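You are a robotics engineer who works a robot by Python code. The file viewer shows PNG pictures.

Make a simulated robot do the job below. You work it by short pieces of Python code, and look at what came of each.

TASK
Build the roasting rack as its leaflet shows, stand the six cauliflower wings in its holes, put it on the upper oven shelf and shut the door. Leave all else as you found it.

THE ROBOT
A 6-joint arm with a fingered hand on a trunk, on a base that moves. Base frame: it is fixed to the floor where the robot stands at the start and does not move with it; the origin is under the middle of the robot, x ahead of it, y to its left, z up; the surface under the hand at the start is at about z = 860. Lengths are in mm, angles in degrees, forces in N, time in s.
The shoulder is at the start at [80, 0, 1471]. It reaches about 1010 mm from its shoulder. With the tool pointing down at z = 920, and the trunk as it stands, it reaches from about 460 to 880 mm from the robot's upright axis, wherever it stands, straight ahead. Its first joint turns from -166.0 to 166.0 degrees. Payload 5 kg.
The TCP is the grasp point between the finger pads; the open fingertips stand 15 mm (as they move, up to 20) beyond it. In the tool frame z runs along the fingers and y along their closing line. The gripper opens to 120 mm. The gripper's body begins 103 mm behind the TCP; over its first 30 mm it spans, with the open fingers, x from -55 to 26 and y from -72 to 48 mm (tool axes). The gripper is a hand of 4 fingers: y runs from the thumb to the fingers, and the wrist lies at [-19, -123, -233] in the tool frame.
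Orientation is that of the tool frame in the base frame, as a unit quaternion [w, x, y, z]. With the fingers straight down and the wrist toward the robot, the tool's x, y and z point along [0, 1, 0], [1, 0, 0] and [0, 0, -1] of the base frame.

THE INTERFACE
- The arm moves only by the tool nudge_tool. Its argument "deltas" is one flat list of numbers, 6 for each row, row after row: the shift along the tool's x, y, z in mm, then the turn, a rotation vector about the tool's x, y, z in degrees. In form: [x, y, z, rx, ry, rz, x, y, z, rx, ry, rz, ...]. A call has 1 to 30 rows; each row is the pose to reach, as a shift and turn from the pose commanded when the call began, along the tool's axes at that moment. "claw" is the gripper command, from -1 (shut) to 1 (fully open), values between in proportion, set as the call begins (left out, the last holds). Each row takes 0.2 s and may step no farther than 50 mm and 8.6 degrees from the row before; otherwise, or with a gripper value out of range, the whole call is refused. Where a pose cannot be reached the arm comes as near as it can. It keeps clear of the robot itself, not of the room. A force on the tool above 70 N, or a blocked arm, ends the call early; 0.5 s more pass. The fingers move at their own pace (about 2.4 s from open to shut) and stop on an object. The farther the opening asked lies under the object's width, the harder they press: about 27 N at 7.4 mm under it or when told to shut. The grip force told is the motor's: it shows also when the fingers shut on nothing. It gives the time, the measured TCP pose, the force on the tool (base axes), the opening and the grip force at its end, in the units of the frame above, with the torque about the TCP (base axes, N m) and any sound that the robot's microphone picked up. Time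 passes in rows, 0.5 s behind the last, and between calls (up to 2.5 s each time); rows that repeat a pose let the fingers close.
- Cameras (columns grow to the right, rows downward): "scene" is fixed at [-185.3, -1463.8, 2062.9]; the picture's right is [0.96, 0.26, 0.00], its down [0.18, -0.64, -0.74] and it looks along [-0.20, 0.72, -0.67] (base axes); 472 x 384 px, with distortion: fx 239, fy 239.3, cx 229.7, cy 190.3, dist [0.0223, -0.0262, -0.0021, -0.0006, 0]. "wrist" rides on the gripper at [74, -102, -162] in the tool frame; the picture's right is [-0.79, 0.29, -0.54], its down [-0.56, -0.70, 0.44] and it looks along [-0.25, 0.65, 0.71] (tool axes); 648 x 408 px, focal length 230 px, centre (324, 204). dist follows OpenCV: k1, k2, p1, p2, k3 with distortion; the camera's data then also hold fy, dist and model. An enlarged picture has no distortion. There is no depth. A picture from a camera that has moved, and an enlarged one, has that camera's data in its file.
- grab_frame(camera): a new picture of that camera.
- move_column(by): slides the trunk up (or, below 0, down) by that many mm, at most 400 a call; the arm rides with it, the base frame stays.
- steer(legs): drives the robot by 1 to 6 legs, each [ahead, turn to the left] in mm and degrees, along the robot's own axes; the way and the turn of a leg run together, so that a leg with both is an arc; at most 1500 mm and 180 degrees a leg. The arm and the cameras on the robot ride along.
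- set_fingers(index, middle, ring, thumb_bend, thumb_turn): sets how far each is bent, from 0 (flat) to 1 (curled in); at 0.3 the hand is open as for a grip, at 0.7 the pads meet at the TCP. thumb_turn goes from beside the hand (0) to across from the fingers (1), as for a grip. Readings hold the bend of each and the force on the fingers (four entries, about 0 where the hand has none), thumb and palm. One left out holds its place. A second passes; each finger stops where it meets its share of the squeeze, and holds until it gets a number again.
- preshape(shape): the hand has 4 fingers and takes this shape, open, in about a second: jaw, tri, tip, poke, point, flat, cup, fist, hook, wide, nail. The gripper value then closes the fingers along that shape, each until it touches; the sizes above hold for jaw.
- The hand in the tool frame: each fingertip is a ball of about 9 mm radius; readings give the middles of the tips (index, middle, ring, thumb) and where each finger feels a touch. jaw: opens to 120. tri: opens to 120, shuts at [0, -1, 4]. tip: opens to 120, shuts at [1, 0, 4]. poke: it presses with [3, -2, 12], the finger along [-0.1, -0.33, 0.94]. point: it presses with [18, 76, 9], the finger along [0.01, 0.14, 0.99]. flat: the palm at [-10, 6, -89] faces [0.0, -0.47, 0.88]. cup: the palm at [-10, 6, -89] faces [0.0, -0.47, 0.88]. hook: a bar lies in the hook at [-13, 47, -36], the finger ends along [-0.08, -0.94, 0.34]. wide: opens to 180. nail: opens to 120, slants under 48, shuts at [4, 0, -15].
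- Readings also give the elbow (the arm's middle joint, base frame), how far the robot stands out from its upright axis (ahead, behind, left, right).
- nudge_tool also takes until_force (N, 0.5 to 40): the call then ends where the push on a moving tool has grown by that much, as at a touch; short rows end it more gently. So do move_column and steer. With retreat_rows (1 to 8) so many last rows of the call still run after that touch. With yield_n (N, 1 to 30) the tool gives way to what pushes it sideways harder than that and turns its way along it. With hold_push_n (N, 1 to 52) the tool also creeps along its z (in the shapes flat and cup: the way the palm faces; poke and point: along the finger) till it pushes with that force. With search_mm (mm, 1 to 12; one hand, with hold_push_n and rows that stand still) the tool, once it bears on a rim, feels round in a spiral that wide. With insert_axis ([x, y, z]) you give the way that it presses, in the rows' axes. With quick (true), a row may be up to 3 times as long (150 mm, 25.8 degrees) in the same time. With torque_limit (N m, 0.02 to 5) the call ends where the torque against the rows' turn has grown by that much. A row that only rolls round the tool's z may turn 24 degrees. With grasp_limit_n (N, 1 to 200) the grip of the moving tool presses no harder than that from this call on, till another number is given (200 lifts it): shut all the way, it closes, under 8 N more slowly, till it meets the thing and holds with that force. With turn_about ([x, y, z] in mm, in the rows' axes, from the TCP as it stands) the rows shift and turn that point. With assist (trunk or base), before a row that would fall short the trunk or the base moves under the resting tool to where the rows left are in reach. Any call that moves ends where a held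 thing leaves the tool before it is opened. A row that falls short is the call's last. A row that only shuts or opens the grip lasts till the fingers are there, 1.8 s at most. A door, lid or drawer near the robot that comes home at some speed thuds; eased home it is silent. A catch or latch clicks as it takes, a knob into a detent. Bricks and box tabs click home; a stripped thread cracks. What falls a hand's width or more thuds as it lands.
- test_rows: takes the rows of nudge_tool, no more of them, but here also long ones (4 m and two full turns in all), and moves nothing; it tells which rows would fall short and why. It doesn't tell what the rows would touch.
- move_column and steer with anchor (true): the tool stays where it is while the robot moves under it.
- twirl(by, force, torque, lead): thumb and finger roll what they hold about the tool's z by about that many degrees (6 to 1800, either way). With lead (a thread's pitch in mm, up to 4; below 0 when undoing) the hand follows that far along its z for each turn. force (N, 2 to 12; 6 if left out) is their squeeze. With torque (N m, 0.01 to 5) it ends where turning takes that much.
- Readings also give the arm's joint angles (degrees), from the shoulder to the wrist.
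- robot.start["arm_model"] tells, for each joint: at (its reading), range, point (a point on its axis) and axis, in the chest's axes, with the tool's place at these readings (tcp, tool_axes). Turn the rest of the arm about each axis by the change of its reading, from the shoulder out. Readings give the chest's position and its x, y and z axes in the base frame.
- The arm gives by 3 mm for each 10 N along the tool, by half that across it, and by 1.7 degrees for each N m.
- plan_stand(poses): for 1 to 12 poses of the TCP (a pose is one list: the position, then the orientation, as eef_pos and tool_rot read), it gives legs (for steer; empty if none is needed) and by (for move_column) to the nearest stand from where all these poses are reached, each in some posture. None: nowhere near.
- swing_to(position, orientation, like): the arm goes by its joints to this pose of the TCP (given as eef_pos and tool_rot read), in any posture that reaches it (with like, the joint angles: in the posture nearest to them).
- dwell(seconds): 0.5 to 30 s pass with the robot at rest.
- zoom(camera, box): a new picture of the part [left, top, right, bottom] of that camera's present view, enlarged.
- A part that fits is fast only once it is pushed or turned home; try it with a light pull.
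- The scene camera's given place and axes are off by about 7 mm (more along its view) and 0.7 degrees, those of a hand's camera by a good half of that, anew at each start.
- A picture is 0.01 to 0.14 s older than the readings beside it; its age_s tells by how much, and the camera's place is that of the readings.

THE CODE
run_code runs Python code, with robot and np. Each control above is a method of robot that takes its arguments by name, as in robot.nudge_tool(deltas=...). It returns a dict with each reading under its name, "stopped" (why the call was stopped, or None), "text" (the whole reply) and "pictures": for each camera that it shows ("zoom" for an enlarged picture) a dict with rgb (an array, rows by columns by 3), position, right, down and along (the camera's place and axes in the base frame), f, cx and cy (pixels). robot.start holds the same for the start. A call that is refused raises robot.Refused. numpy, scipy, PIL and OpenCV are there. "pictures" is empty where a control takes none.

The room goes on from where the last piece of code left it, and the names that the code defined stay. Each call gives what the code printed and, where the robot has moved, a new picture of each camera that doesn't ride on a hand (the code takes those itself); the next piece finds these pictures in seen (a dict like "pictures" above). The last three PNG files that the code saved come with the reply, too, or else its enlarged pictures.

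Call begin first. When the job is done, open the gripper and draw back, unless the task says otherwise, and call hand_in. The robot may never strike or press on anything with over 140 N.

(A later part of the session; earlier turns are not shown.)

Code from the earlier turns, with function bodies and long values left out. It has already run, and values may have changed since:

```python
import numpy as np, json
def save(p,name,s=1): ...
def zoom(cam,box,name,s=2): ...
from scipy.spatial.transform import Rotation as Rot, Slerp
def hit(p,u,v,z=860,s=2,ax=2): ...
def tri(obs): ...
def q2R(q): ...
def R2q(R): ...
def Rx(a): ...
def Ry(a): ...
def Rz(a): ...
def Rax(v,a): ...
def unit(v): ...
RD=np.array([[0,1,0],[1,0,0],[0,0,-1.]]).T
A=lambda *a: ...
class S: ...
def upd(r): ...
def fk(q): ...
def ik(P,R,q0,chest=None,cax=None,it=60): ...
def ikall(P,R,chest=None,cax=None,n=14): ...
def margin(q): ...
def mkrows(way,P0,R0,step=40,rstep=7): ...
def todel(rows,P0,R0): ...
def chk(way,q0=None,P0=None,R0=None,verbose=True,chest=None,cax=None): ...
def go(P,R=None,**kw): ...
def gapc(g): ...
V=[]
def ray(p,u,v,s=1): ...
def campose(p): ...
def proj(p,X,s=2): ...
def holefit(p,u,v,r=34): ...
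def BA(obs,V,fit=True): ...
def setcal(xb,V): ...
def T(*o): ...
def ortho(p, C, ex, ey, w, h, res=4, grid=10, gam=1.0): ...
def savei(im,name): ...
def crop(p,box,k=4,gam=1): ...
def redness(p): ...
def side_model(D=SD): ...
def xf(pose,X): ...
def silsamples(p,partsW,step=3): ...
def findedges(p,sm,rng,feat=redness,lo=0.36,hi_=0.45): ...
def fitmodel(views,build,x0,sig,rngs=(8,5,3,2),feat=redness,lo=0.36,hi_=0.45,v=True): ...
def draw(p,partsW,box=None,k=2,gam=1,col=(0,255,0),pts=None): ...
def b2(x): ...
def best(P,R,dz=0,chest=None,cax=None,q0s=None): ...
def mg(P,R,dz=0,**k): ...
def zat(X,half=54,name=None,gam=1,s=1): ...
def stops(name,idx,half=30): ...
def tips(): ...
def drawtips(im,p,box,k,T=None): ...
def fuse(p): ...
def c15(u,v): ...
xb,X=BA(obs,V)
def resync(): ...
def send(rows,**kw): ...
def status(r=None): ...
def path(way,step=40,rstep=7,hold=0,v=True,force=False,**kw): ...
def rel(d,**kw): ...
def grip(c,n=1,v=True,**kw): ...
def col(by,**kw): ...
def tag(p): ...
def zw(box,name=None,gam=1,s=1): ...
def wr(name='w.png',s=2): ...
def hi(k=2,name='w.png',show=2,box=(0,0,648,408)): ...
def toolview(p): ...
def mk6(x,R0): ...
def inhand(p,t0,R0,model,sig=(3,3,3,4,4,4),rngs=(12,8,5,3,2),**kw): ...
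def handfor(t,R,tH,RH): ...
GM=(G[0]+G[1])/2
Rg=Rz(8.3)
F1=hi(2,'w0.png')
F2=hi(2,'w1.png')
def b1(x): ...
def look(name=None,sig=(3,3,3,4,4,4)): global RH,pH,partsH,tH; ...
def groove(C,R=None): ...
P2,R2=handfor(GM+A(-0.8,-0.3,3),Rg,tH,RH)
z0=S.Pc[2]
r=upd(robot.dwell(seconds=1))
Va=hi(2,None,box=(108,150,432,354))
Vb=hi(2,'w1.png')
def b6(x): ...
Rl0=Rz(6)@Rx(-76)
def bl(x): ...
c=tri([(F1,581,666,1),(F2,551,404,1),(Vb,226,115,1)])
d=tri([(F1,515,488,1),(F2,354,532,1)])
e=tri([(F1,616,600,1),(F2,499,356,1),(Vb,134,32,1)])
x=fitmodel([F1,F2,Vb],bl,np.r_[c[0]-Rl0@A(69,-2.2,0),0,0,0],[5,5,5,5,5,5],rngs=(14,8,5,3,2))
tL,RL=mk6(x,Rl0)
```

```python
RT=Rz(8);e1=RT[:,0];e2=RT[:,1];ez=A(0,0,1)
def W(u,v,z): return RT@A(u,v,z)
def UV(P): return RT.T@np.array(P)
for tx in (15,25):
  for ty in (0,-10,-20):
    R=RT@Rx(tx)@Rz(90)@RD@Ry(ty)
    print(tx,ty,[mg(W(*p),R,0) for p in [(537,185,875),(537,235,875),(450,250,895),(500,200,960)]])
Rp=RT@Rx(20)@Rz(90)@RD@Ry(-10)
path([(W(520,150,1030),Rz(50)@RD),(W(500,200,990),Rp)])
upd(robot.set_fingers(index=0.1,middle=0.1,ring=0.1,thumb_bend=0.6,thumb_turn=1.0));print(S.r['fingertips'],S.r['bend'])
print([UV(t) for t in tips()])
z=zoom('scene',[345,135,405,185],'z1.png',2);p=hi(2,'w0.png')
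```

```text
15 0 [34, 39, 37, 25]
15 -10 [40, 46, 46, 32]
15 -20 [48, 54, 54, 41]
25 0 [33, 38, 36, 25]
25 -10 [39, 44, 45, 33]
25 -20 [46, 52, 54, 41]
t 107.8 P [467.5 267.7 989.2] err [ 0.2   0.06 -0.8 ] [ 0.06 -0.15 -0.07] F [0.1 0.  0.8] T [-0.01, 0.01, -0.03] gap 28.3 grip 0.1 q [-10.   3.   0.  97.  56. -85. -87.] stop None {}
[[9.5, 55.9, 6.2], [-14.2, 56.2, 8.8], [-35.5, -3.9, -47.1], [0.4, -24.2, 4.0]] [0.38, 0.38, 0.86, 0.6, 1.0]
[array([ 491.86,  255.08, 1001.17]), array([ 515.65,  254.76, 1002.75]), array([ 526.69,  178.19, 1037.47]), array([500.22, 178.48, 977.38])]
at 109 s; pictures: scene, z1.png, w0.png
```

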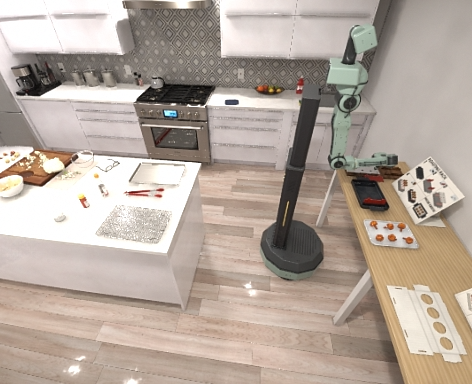

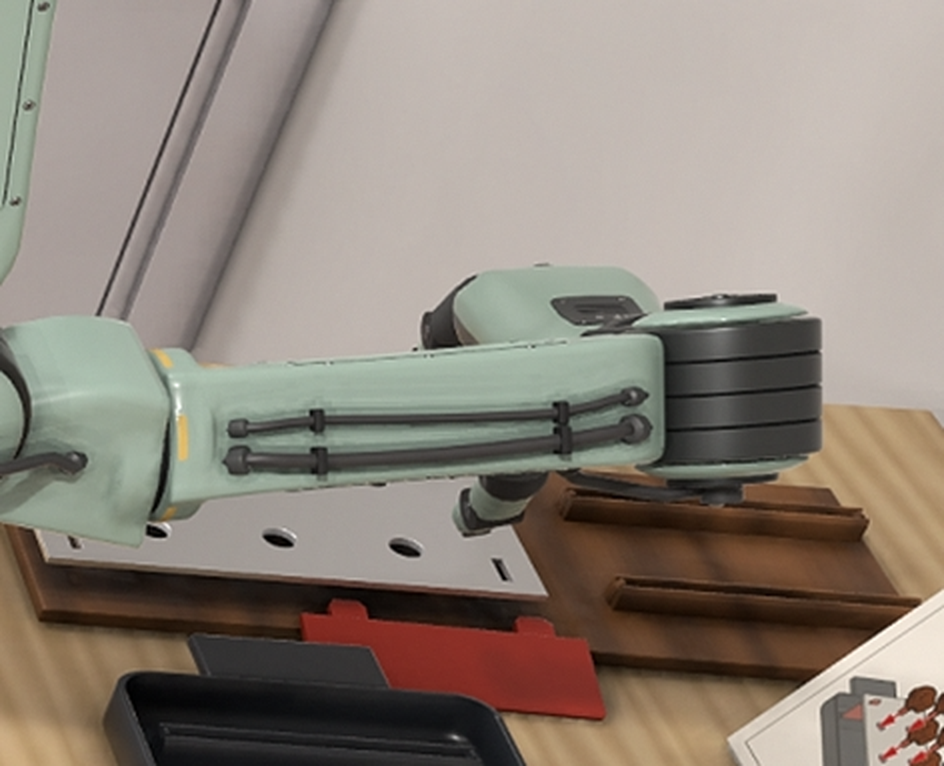

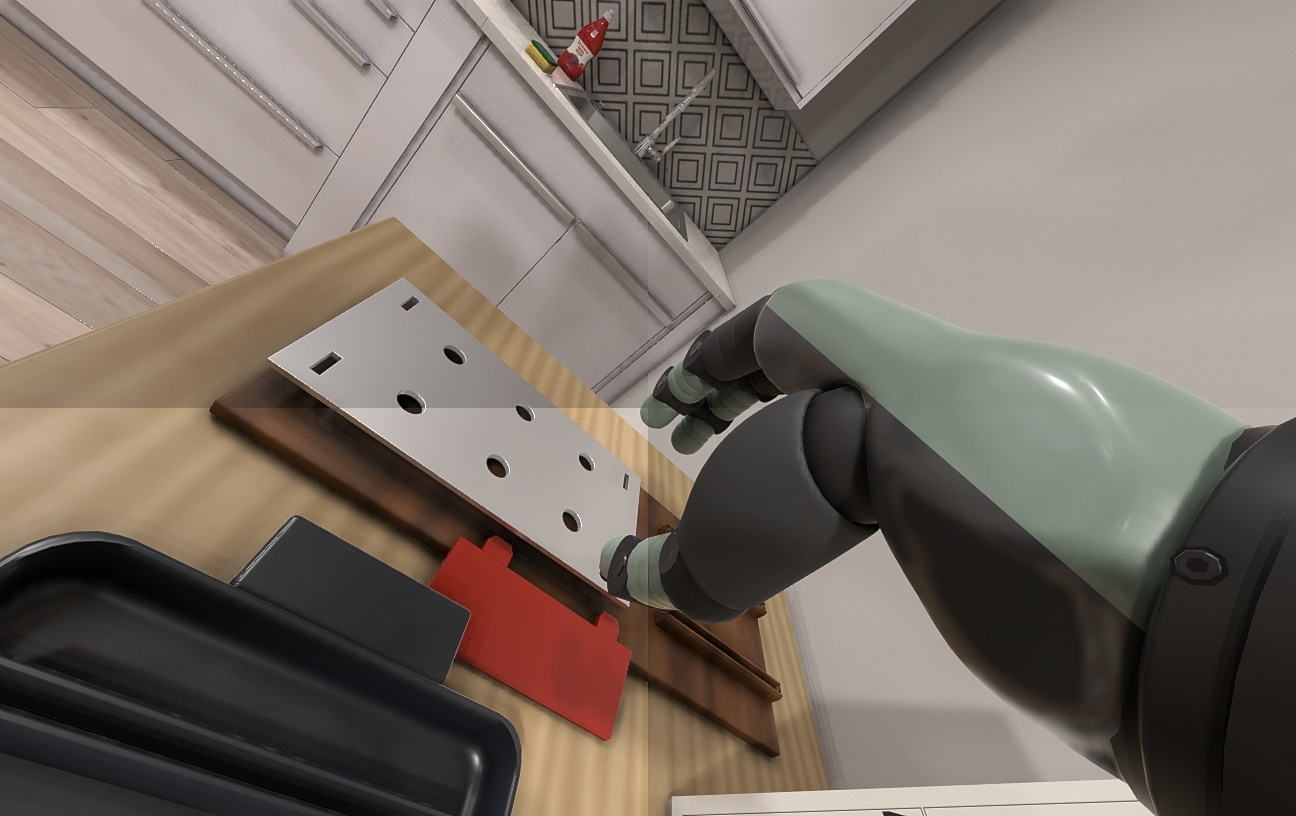

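```python
upd(robot.dwell(seconds=1.5));print(S.r['fingertips'],S.r['bend'])
TH=A(0.2,-24.3,3.8)
def thumbat(u,v,z,R=None): R=Rp if R is None else R; return W(u,v,z)-R@TH
print([UV(t) for t in tips()])
go(thumbat(452,228,915),Rp,step=20)
go(thumbat(452,229,887.5),Rp,step=5,until_force=3)
print([UV(t) for t in tips()])
S.learn=False
go(thumbat(452,243,887),Rp,step=1.5,until_force=5)
print(S.r['finger forces'])
p=hi(2,'w0.png')
def holes(p,d=np.zeros(3),z=888.2):
    out={}
    for n in ['h1','h2','h3','h4','h5','h6']:
        u,v=proj(p,X[n]+d,1)[0]
        if 40<u<p['rgb'].shape[1]-40 and 40<v<p['rgb'].shape[0]-40:
            dist=np.linalg.norm(X[n]-p['position'])
            try: out[n]=UV(hit(p,*holefit(p,u,v,8.5*p['f']/dist*1.7+8),z,1)-X[n])
            except Exception as ex: pass
    return out
print(holes(p,e2*8))
```

```text
[[11.3, 87.4, -4.3], [-13.9, 102.9, -4.8], [-35.8, 15.8, -25.7], [0.4, -24.2, 4.0]] [0.19, 0.14, 0.74, 0.6, 1.0]
[array([ 488.33,  281.28, 1021.34]), array([ 513.1 ,  294.12, 1031.21]), array([ 530.78,  203.87, 1024.43]), array([500.22, 178.48, 977.38])]
t 112.1 P [412.9 310.3 928.2] err [0.49 0.34 1.34] [-0.05 -0.02 -0.17] F [-0.8 -0.4  0.2] T [0.02, 0.02, -0.01] gap 111.9 grip 0.0 q [-19.  -3.   0.  92.  56. -73. -91.] stop None {}
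t 113.8 P [414.2 312.  899.9] err [1.93 1.05 0.54] [-0.05 -0.   -0.28] F [-0.5 -0.4  0.5] T [0.0, 0.01, -0.02] gap 120.7 grip 0.0 q [-19.  -2.   0.  87.  58. -70. -95.] stop None {}
[array([440.1 , 342.69, 947.29]), array([466.52, 351.03, 947.42]), array([489.2 , 312.07, 937.5 ]), array([455.8, 223.1, 884.7])]
t 116.3 P [410.4 324.  898.5] err [ 0.07 -0.81 -0.36] [-0.05 -0.   -0.28] F [-0.3 -0.4  0.3] T [0.01, 0.0, 0.01] gap 133.4 grip 0.1 q [-21.  -2.   0.  86.  57. -68. -94.] stop None {}
[0.1, 0.0, 0.1, 0.1, 0.0, 0.0]
{'h1': array([4.32, 9.01, 0.07]), 'h2': array([12.81, 11.91, -0.26]), 'h3': array([-8.84, -0.23,  0.27]), 'h4': array([6.55, 7.96, 0.01]), 'h5': array([-2.18, -2.27, -0.2 ]), 'h6': array([-12.18,  -5.79,   0.06])}
at 116 s; pictures: scene, w0.png
```

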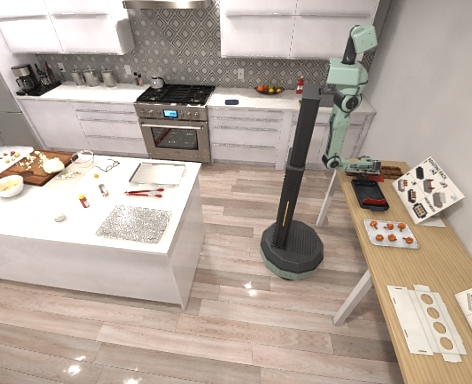

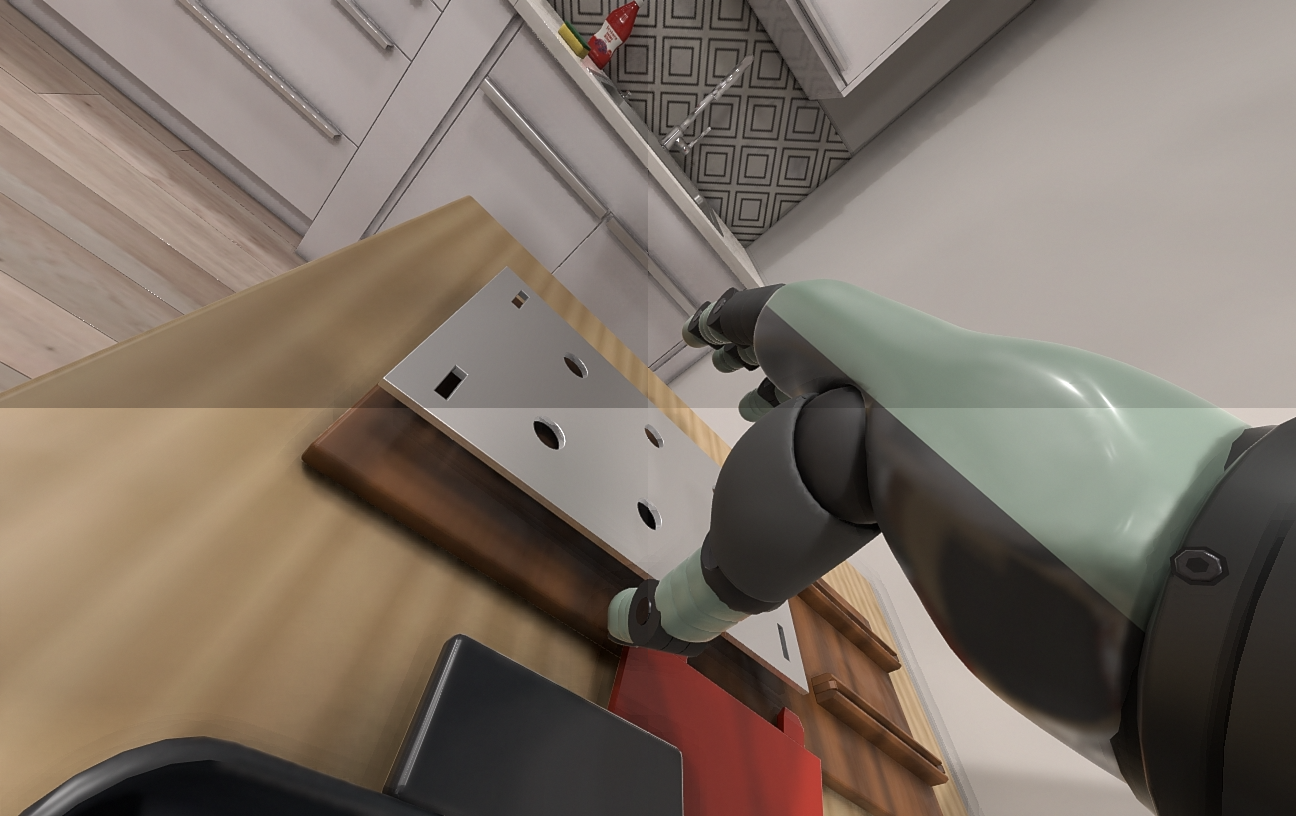

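```python
print(S.r['fingertips'],S.r['bend'],[UV(t) for t in tips()])
upd(robot.dwell(seconds=2));print(S.r['fingertips'],S.r['bend'],[UV(t) for t in tips()],S.r['mean force'])
savei(drawtips(draw(p,bl(np.r_[tL,np.degrees(Rot.from_matrix(Rl0.T@RL).as_rotvec())]),(400,400,1000,816),2,pts=np.array([X[n] for n in X if n[0] in 'ph'])),p,(400,400),2),'c1.png')
```

```text
[[11.4, 102.0, -15.6], [-14.1, 110.0, -8.3], [-38.6, 87.9, -8.9], [-13.1, -42.5, 2.3]] [0.1, 0.1, 0.2, 0.12, 1.0] [array([438.01, 355.11, 945.89]), array([464.43, 363.44, 946.02]), array([488.34, 340.9 , 943.04]), array([464.6 , 223.71, 884.  ])]
[[11.4, 102.0, -15.6], [-14.1, 110.0, -8.3], [-39.0, 102.2, -14.7], [-20.0, -42.5, 1.8]] [0.1, 0.1, 0.11, 0.17, 1.0] [array([438.11, 355.09, 945.89]), array([464.53, 363.43, 946.02]), array([487.89, 352.35, 953.35]), array([471.41, 223.09, 885.59])] [0.02, 0.16, 0.0]
at 118 s; pictures: scene, c1.png
```

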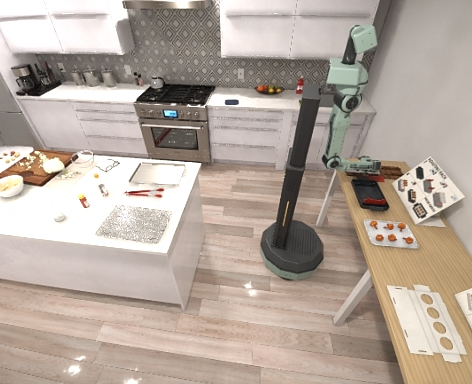

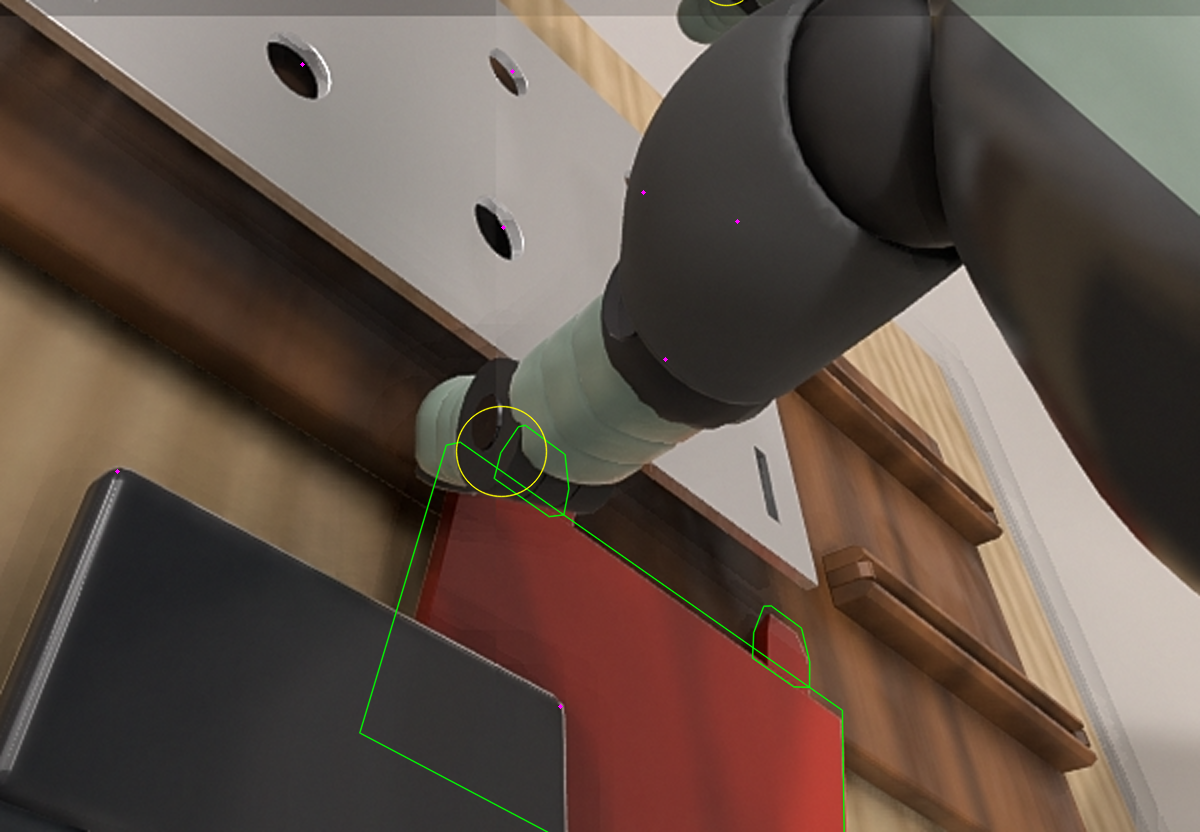

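```python
S.learn=True
rel([0,0,70],step=20)
for k in range(4):
    upd(robot.dwell(seconds=2));print(S.r['fingertips'],S.r['bend'])
p=hi(2,'w0.png')
```

```text
t 119.5 P [410.9 323.6 969.9] err [ 0.57 -1.21  1.04] [-0.05 -0.   -0.28] F [ 0.2 -0.1  1.4] T [-0.04, 0.01, -0.01] gap 133.4 grip 0.1 q [-21.  -3.   0.  99.  54. -75. -83.] stop None {}
[[11.4, 102.0, -15.6], [-14.1, 110.0, -8.3], [-39.3, 103.0, -14.6], [-20.0, -42.5, 1.8]] [0.1, 0.1, 0.1, 0.17, 1.0]
[[11.4, 102.0, -15.6], [-14.1, 110.0, -8.3], [-39.3, 103.0, -14.6], [-20.0, -42.5, 1.8]] [0.1, 0.1, 0.1, 0.17, 1.0]
[[11.4, 102.0, -15.6], [-14.1, 110.0, -8.3], [-39.3, 103.0, -14.6], [-20.0, -42.5, 1.8]] [0.1, 0.1, 0.1, 0.17, 1.0]
[[11.4, 102.0, -15.6], [-14.1, 110.0, -8.3], [-39.3, 103.0, -14.6], [-20.0, -42.5, 1.8]] [0.1, 0.1, 0.1, 0.17, 1.0]
at 128 s; pictures: scene, w0.png
```

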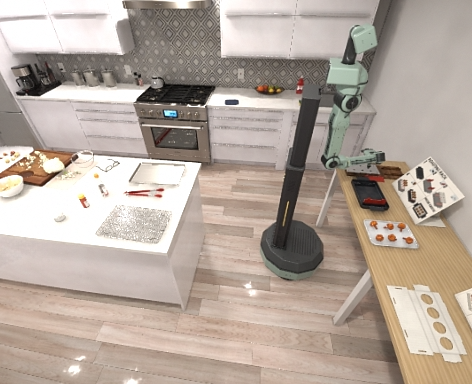

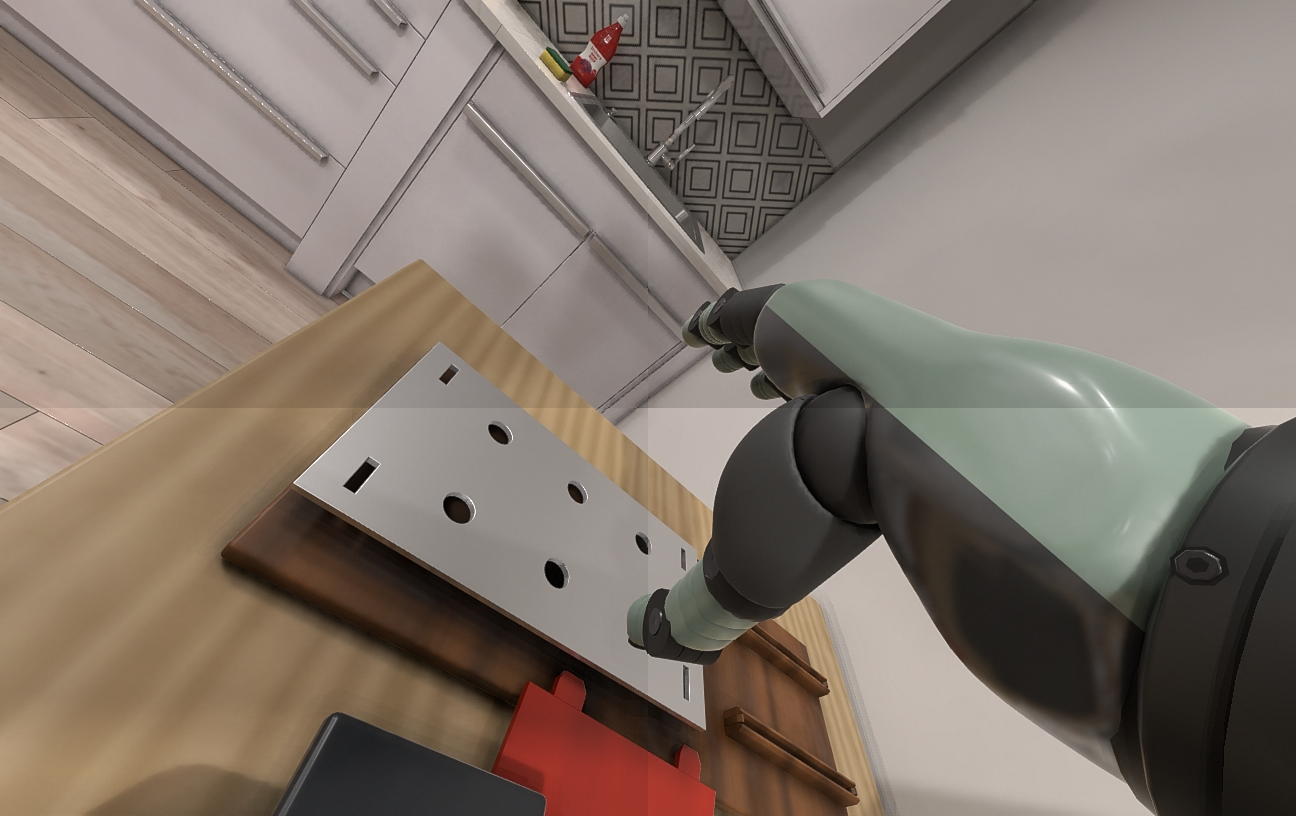

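```python
TH=A(-20,-42.5,1.8)
go(W(510,130,1010),RT@RD,hold=1)
z=zoom('scene',[360,140,416,186],'z1.png',2);Ts=tips()
print(proj(z,Ts,2))
F3=hi(2,'w0.png')
x=fitmodel([F3],bl,np.r_[tL,np.degrees(Rot.from_matrix(Rl0.T@RL).as_rotvec())],[5,5,.5,1,.3,3],rngs=(14,8,5,3,2));print(x,UV(x[:3]),UV(tL));print(holes(F3))
```

```text
t 130.7 P [ 487.9  200.2 1009.9] err [ 0.96  0.49 -0.1 ] [0.08 0.09 0.03] F [-0.1  0.4  0. ] T [0.03, 0.0, -0.01] gap 133.4 grip 0.1 q [-29.  -5.   0. 118. -13. -78.  20.] stop None {}
[[547.69 419.92]
 [581.29 469.3 ]
 [593.12 491.25]
 [209.83 469.  ]]
n 154 med 0.25
[508.77 248.97 872.28  -2.82   0.84   3.13] [538.47 175.74 872.28] [536.69 178.06 861.32]
{'h2': array([ 0.18, -0.2 , -0.26]), 'h3': array([-0.24, -0.59,  0.27]), 'h4': array([-0.09, -0.57,  0.01]), 'h5': array([ 0.11, -0.41, -0.2 ]), 'h6': array([ 0.08, -0.39,  0.06])}
at 131 s; pictures: scene, z1.png, w0.png
```

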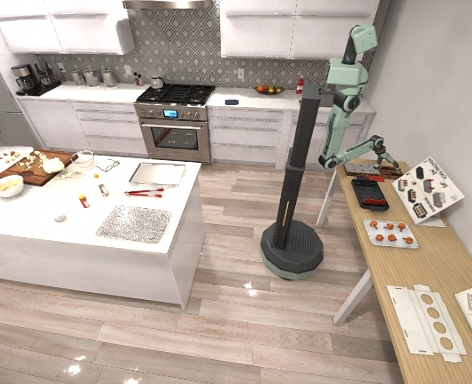

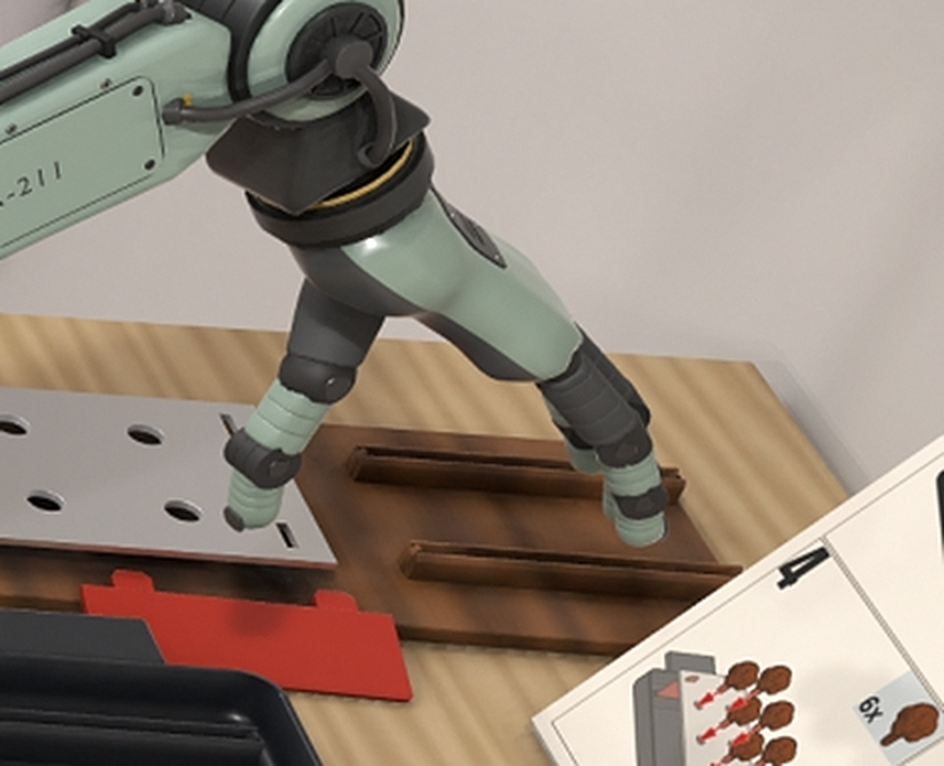

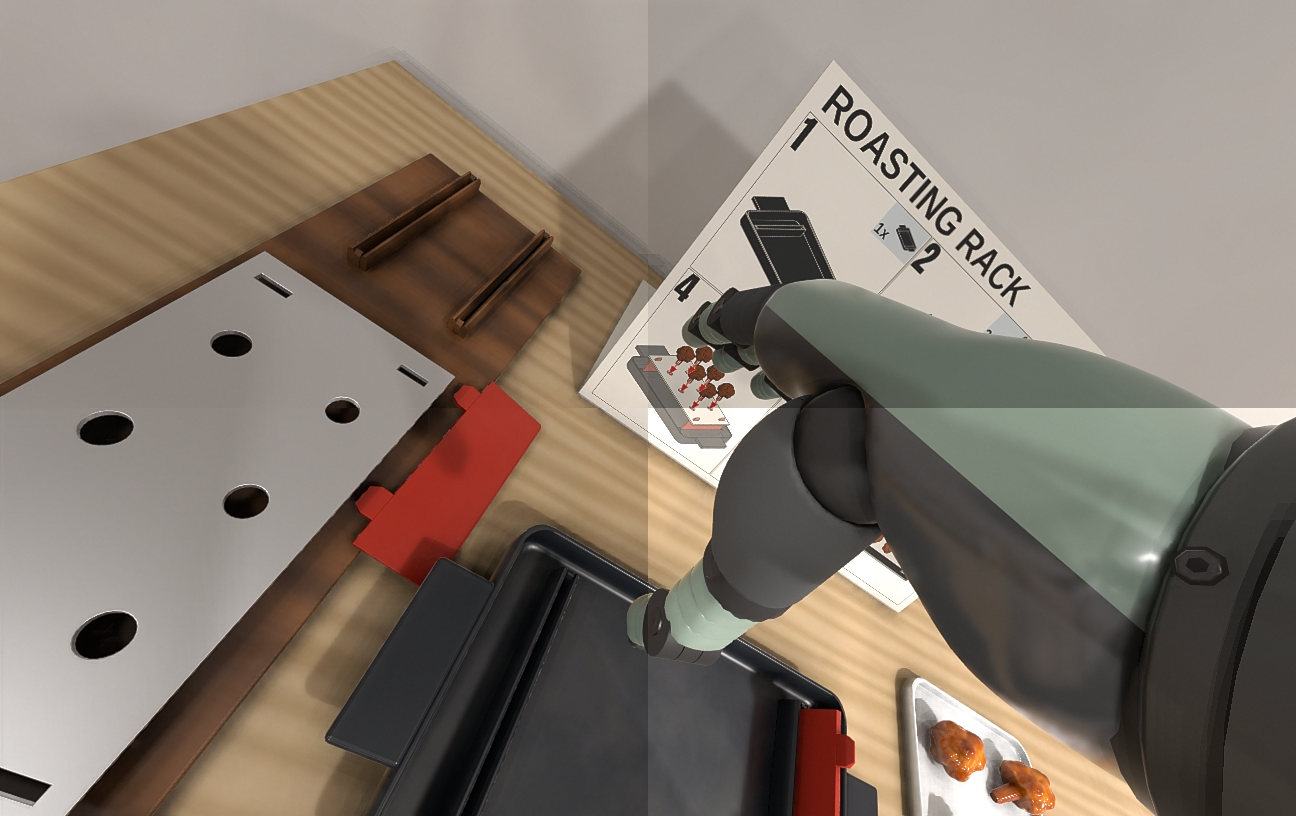

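```python
print([UV(hit(F3,u,v,z,1)) for u,v,z in [(541,426,864.5),(494,381,877),(355,547,877)]])
Rp=RT@Rx(20)@Rz(90)@RD
path([(W(480,200,1000),Rz(60)@RD),(thumbat(450,226,930),Rp)],step=25)
go(thumbat(450,229,887),Rp,step=6,until_force=3)
print([UV(t) for t in tips()])
S.learn=False
go(thumbat(450,243,887),Rp,step=1.5,until_force=5)
print(S.r['finger forces'],UV(tips()[3]))
p=hi(2,None)
savei(draw(p,[],(200,250,1000,816),1.5,pts=np.array([X[n]+e2*8 for n in X if n[0] in 'ph'])),'c1.png')
```

```text
[array([610.58, 172.23, 864.5 ]), array([612.82, 220.3 , 877.  ]), array([472.6 , 224.47, 877.  ])]
t 134.1 P [386.9 324.3 945. ] err [-1.99  1.72 -1.23] [0.21 0.05 0.39] F [0.6 0.7 0.6] T [0.01, -0.01, 0.01] gap 133.5 grip 0.1 q [-20.   0.   0.  92.  56. -81. -82.] stop None {}
t 136.2 P [388.1 325.5 902.7] err [-0.37 -0.05 -0.53] [ 0.21 -0.06  0.37] F [-0.5  0.5  1.1] T [0.01, -0.04, 0.02] gap 133.5 grip 0.1 q [-21.   1.   0.  84.  57. -77. -88.] stop None {}
[array([417.56, 358.58, 952.55]), array([443.  , 368.77, 948.5 ]), array([468.25, 360.19, 952.04]), array([449.9 , 229.19, 886.37])]
t 138.6 P [387.4 338.3 903.7] err [ 0.88 -1.12  0.47] [ 0.22 -0.16  0.24] F [-0.8 -0.3 -0.9] T [0.01, -0.01, 0.01] gap 144.5 grip 0.0 q [-23.   2.   0.  83.  57. -75. -86.] stop None {}
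[0.0, 0.0, 0.1, 0.0, 0.0, 0.0] [451.08 232.63 883.67]
at 139 s; pictures: scene, c1.png
```

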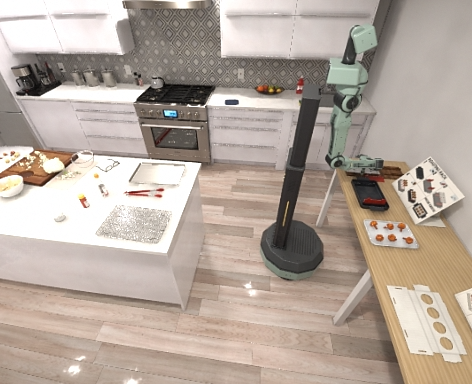

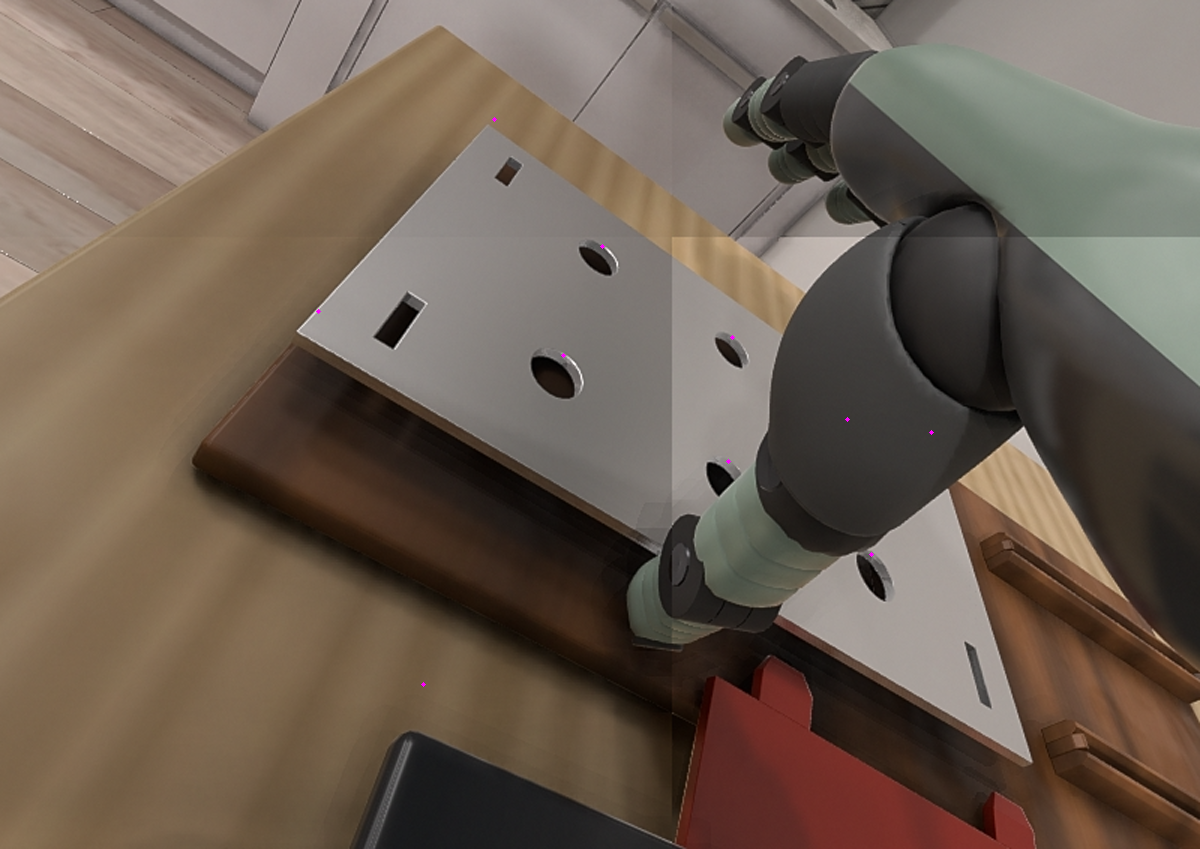

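```python
S.learn=True
rel(-e2*6,v=False);rel([0,0,70],step=20)
upd(robot.preshape(shape='jaw'));grip(gapc(90),n=2);upd(robot.dwell(seconds=2));print(S.r['fingertips'],S.r['bend'])
TH=np.array(S.r['fingertips'][3])
Rp=RT@Rx(25)@Rz(90)@RD
go(thumbat(450,226,920),Rp,step=20)
print([UV(t) for t in tips()])
go(thumbat(450,229,887),Rp,step=6,until_force=3)
S.learn=False
go(thumbat(450,243,887),Rp,step=1.5,until_force=5)
print(S.r['finger forces'],UV(tips()[3]),S.r['fingertips'])
p=hi(2,None)
savei(draw(p,[],(200,250,1000,816),1.5,pts=np.array([X[n]+e2*8 for n in X if n[0] in 'ph'])),'c1.png')
```

```text
t 140.5 P [387.4 332.8 973.2] err [ 0.17 -0.66 -0.4 ] [ 0.15 -0.15  0.16] F [-1.1 -0.9  0.3] T [0.0, 0.03, -0.05] gap 145.6 grip 0.1 q [-22.   0.   0.  97.  55. -82. -77.] stop None {}
t 142.9 P [387.4 332.9 973.3] err [ 0.14 -0.43 -0.22] [ 0.12 -0.02  0.26] F [-0.1  0.   0. ] T [-0.01, 0.0, 0.03] gap 86.2 grip 0.0 q [-22.   0.   0.  96.  55. -82. -77.] stop None {'mean force': [-0.09, -0.17, 0.13]}
[[7.3, 54.2, 5.1], [-14.0, 54.6, 5.0], [-36.2, 54.7, 0.6], [0.2, -55.1, 2.6]] [0.4, 0.4, 0.4, 0.41, 0.99]
t 145.7 P [407.6 334.7 946.6] err [ 0.03 -0.12  0.96] [-0.22  0.09  0.01] F [0.2 0.1 0. ] T [0.01, -0.02, -0.01] gap 88.8 grip 0.1 q [-19.   3.   0.  86.  62. -80. -86.] stop None {}
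[array([442.94, 326.06, 964.71]), array([464.24, 326.38, 964.93]), array([486.45, 324.63, 968.92]), array([449.97, 225.78, 921.14])]
t 147.5 P [407.7 337.2 913.3] err [ 0.55 -0.59  0.66] [-0.22  0.09  0.01] F [-0.6  0.7  0.1] T [0.0, 0.0, 0.01] gap 88.8 grip 0.1 q [-20.   4.   0.  79.  62. -77. -90.] stop None {}
t 150.0 P [405.1 351.8 913.7] err [-0.1   0.15  1.06] [ 0.11  0.14 -0.1 ] F [ 0.8 -0.7 -0.3] T [-0.05, -0.04, -0.03] gap 91.0 grip 0.0 q [-21.   4.   0.  79.  63. -75. -90.] stop None {'touch': [None, None, None, [-1.0, -47.4, 7.1]]}
[0.0, 0.1, 0.1, 0.1, 1.1, 0.1] [450.27 243.89 886.28] [[7.3, 54.2, 5.1], [-14.0, 54.6, 5.0], [-36.2, 54.7, 0.6], [-0.3, -55.2, 4.4]]
at 150 s; pictures: scene, c1.png
```

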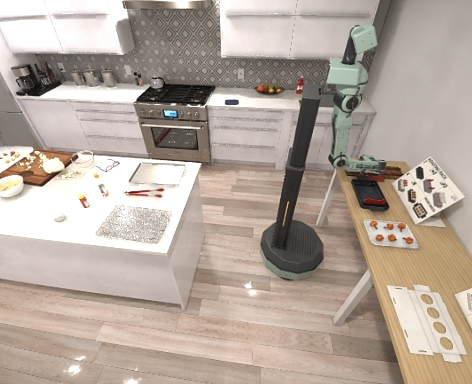

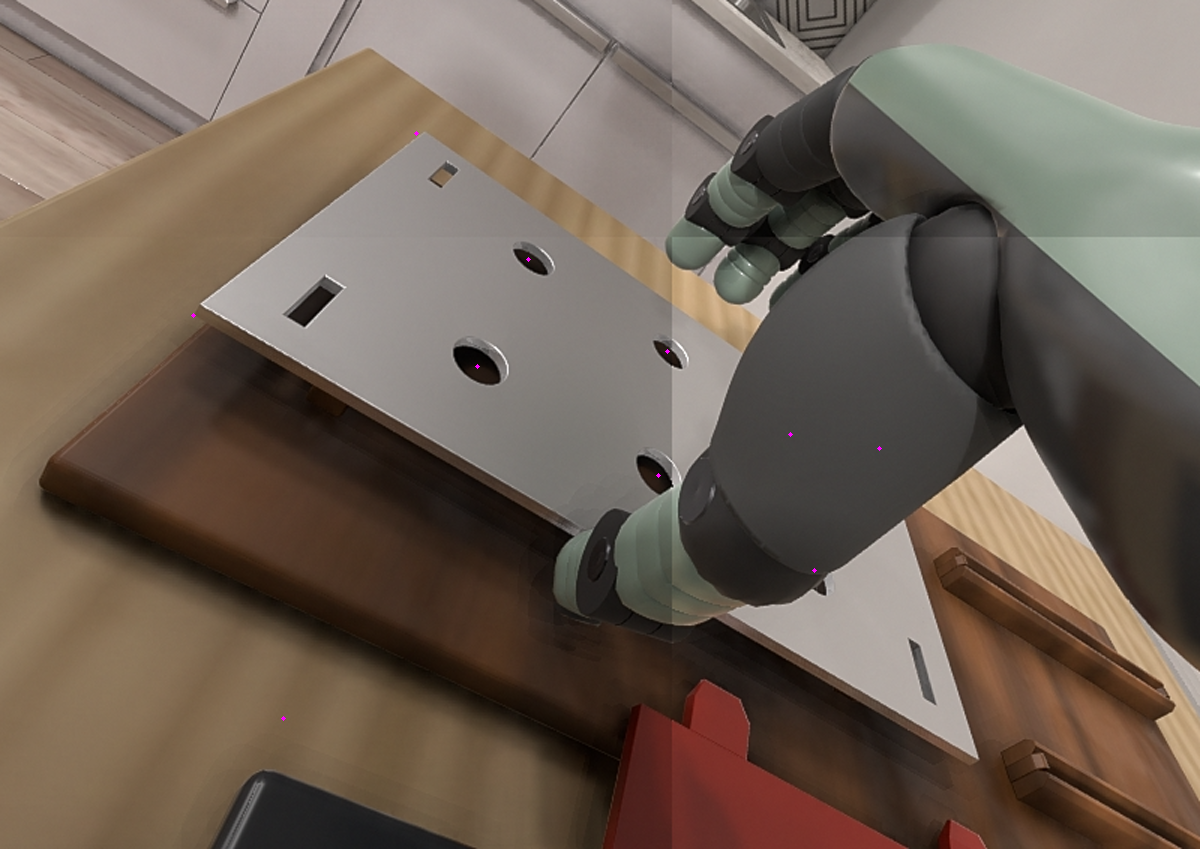

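```python
go(thumbat(450,240,888),Rp,step=3,v=False);go(thumbat(466,240,888),Rp,step=6,v=False)
go(thumbat(466,252,887),Rp,step=1.5,until_force=5)
rel(-e2*5,v=False);S.learn=True
go(thumbat(470,240,935),Rp,step=15,v=False)
go(thumbat(540,158,915),Rp,step=20)
p=hi(2,None)
savei(draw(p,[],(100,150,900,816),1.5,pts=np.array([X[n]+e2*18 for n in X if n[0] in 'ph'])),'c1.png')
print([UV(t) for t in tips()])
```

```text
t 154.0 P [420.1 362.6 911.4] err [ 0.31 -0.19 -1.24] [-0.01  0.24 -0.08] F [ 0.4 -0.9  1.2] T [-0.06, 0.0, 0.0] gap 89.8 grip 0.1 q [-22.   7.   0.  75.  63. -74. -90.] stop None {'touch': [None, None, None, [0.2, -47.2, 7.2]]}
t 157.4 P [507.3 279.3 942. ] err [ 1.14 -0.71  1.36] [ 0.21  0.26 -0.08] F [-0.6  0.3 -0.5] T [0.03, -0.01, -0.02] gap 89.4 grip 0.0 q [ -9.  16.   0.  68.  62. -86. -95.] stop None {}
[array([534.08, 257.19, 960.53]), array([555.38, 257.48, 960.71]), array([577.59, 255.66, 964.65]), array([540.86, 157.36, 915.21])]
at 157 s; pictures: scene, c1.png
```

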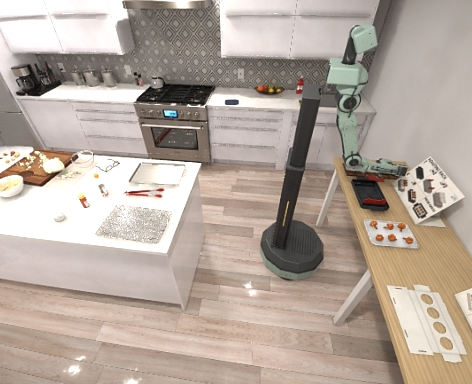

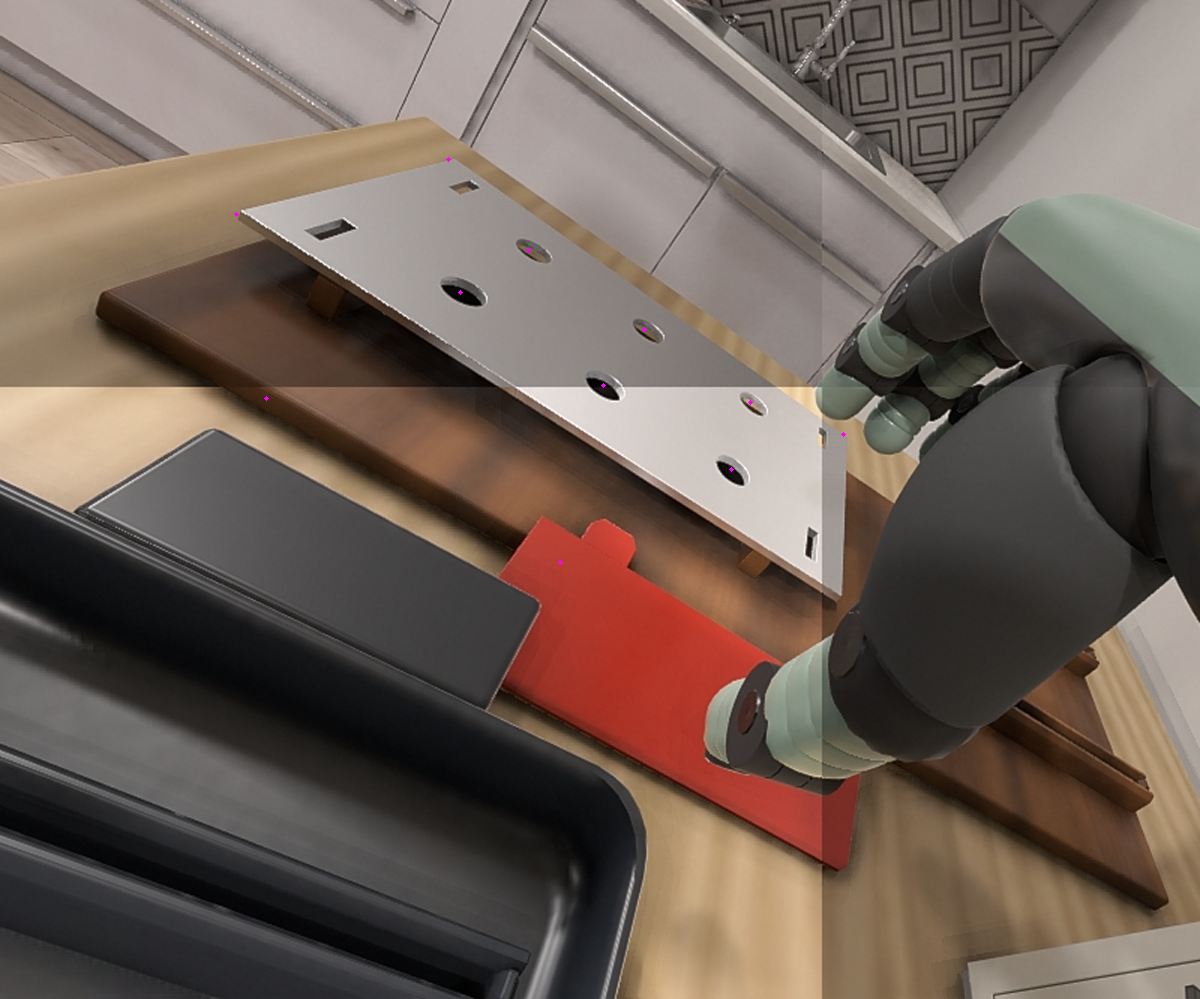

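```python
go(thumbat(542,160,880),Rp,step=8,until_force=3)
S.learn=False
go(thumbat(542,160,864),Rp,step=1,until_force=1.8)
print(UV(tips()[3]),S.r.get('touch'),S.r['finger forces'])
zt=UV(S.Pc+S.Rc@TH)[2];print(zt)
```

```text
t 159.3 P [507.5 282.6 905.7] err [-0.36  0.33  0.06] [ 0.11  0.14 -0.1 ] F [ 1.3 -0.1  0.5] T [0.01, -0.02, 0.02] gap 89.4 grip 0.0 q [  -9.   18.    0.   59.   63.  -83. -101.] stop None {'touch': [None, None, None, [8.3, -60.5, -10.0]]}
t 161.7 P [508.2 282.  898.6] err [ 0.34 -0.27  8.96] [0.   0.1  0.01] F [1.2 0.6 1. ] T [-0.07, -0.02, 0.05] gap 89.5 grip 0.1 q [  -9.   18.    0.   57.   63.  -82. -102.] stop stopped in row 9: the force on the tool changed by as much as was asked; the commanded pose now lies on the row's line, as far along as the tool got {'touch': [None, None, None, [8.4, -59.4, -18.2]], 'stopped in row 9': "the force on the tool changed by as much as was asked; the commanded pose now lies on the row's line, as far along as the tool got"}
[542.56 160.73 873.1 ] [None, None, None, [8.4, -59.4, -18.2]] [0.1, 0.0, 0.0, 0.1, 1.7, 0.0]
872.9449740654981
at 162 s; pictures: scene
```

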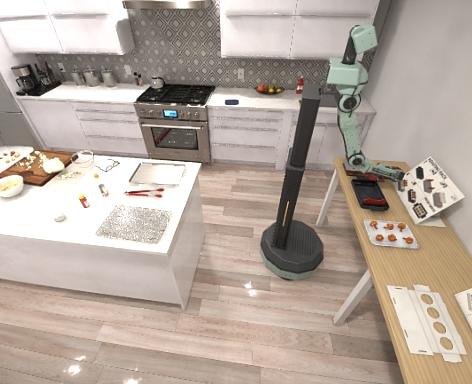

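```python
go(thumbat(554,162,878),Rp,step=4,v=False)
go(thumbat(554,162,864),Rp,step=1,until_force=1.8)
print(UV(tips()[3]),S.r.get('touch'),S.r['finger forces'])
zt=UV(S.Pc+S.Rc@TH)[2];print(zt)
```

```text
t 164.7 P [518.1 286.4 898.7] err [-1.36  0.48  9.06] [ 0.03 -0.26  0.05] F [-0.2 -0.6 -0.3] T [-0.04, -0.02, 0.01] gap 89.9 grip 0.0 q [  -9.   20.    0.   54.   63.  -81. -103.] stop stopped in row 7: the force on the tool changed by as much as was asked; the commanded pose now lies on the row's line, as far along as the tool got {'touch': [None, None, None, [5.7, -62.6, 13.9]], 'stopped in row 7': "the force on the tool changed by as much as was asked; the commanded pose now lies on the row's line, as far along as the tool got"}
[553.38 163.34 871.62] [None, None, None, [5.7, -62.6, 13.9]] [0.0, 0.0, 0.0, 0.0, 0.5, 0.0]
873.0654620489431
at 165 s; pictures: scene
```

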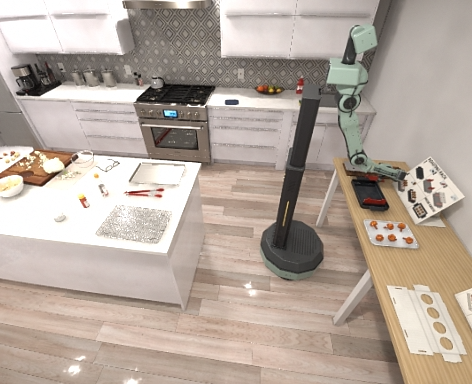

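```python
def lookred(name='c1.png',box=(330,330,900,816)):
    p=hi(2,None);savei(crop(p,box,2),name);return p
go(thumbat(548,173,872.7),Rp,step=1.5,until_force=5)
print(UV(tips()[3]),S.r['finger forces'])
go(thumbat(544,190,872.7),Rp,step=1.5,until_force=5)
print(UV(tips()[3]),S.r['finger forces'])
p=lookred(box=(250,300,850,750))
```

```text
t 166.6 P [513.8 296.3 899.6] err [1.81 0.33 1.26] [-0.12  0.21  0.04] F [-0.5 -0.9  0.9] T [-0.06, -0.01, 0.02] gap 90.1 grip 0.0 q [ -11.   20.    0.   55.   63.  -81. -102.] stop None {'touch': [None, None, None, [1.3, -56.0, 12.9]]}
[549.36 173.43 872.46] [0.0, 0.0, 0.0, 0.0, 0.7, 0.0]
t 169.5 P [505.6 312.4 898.9] err [-0.06  0.15  0.56] [-0.37  0.19  0.03] F [ 0.5 -0.8  1.1] T [-0.07, -0.07, 0.0] gap 87.2 grip 0.0 q [ -13.   19.    0.   56.   63.  -79. -101.] stop None {'touch': [None, None, None, [-0.4, -55.0, 12.4]]}
[543.38 190.79 874.24] [0.0, 0.1, 0.1, 0.0, 1.5, 0.1]
at 170 s; pictures: scene, c1.png
```

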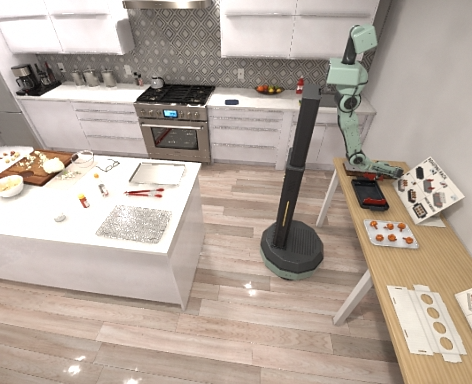

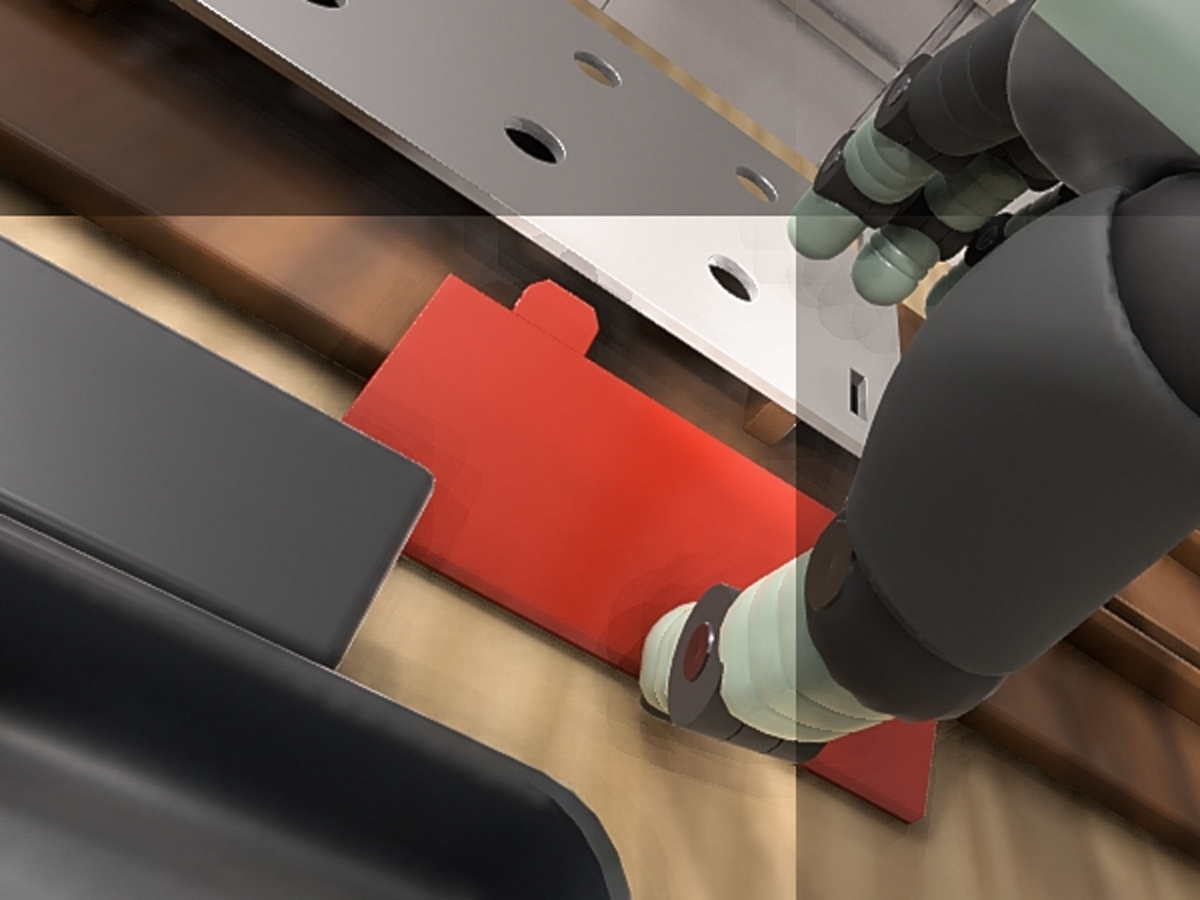

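```python
go(thumbat(543,200,872.5),Rp,step=1,until_force=5)
print(UV(tips()[3]),S.r['finger forces'])
pa=lookred('c1.png',box=(250,300,850,750))
go(thumbat(543,205,872.3),Rp,step=0.5,until_force=5)
print(UV(tips()[3]),S.r['finger forces'])
p=lookred('c2.png',box=(250,300,850,750))
```

```text
t 172.1 P [503.2 321.4 899. ] err [-0.08 -0.62  0.86] [-0.13  0.32  0.06] F [ 0.4 -0.7  1.6] T [-0.15, -0.05, 0.01] gap 89.6 grip 0.1 q [ -14.   19.    0.   56.   64.  -78. -100.] stop None {'touch': [None, None, None, [-0.5, -54.5, 11.7]]}
[543.43 199.25 872.49] [0.0, 0.0, 0.0, 0.0, 2.3, 0.0]
t 174.8 P [503.6 325.5 898.4] err [ 1.01 -1.47  0.46] [-0.48  0.21 -0.08] F [-0.1 -1.9  2.6] T [-0.24, -0.01, 0.0] gap 88.5 grip 0.1 q [ -14.   19.    0.   56.   64.  -78. -100.] stop None {'touch': [None, None, None, [0.3, -52.9, 11.3]]}
[544.31 203.08 872.2 ] [0.0, 0.0, 0.0, 0.0, 3.7, 0.0]
at 175 s; pictures: scene, c1.png, c2.png
```

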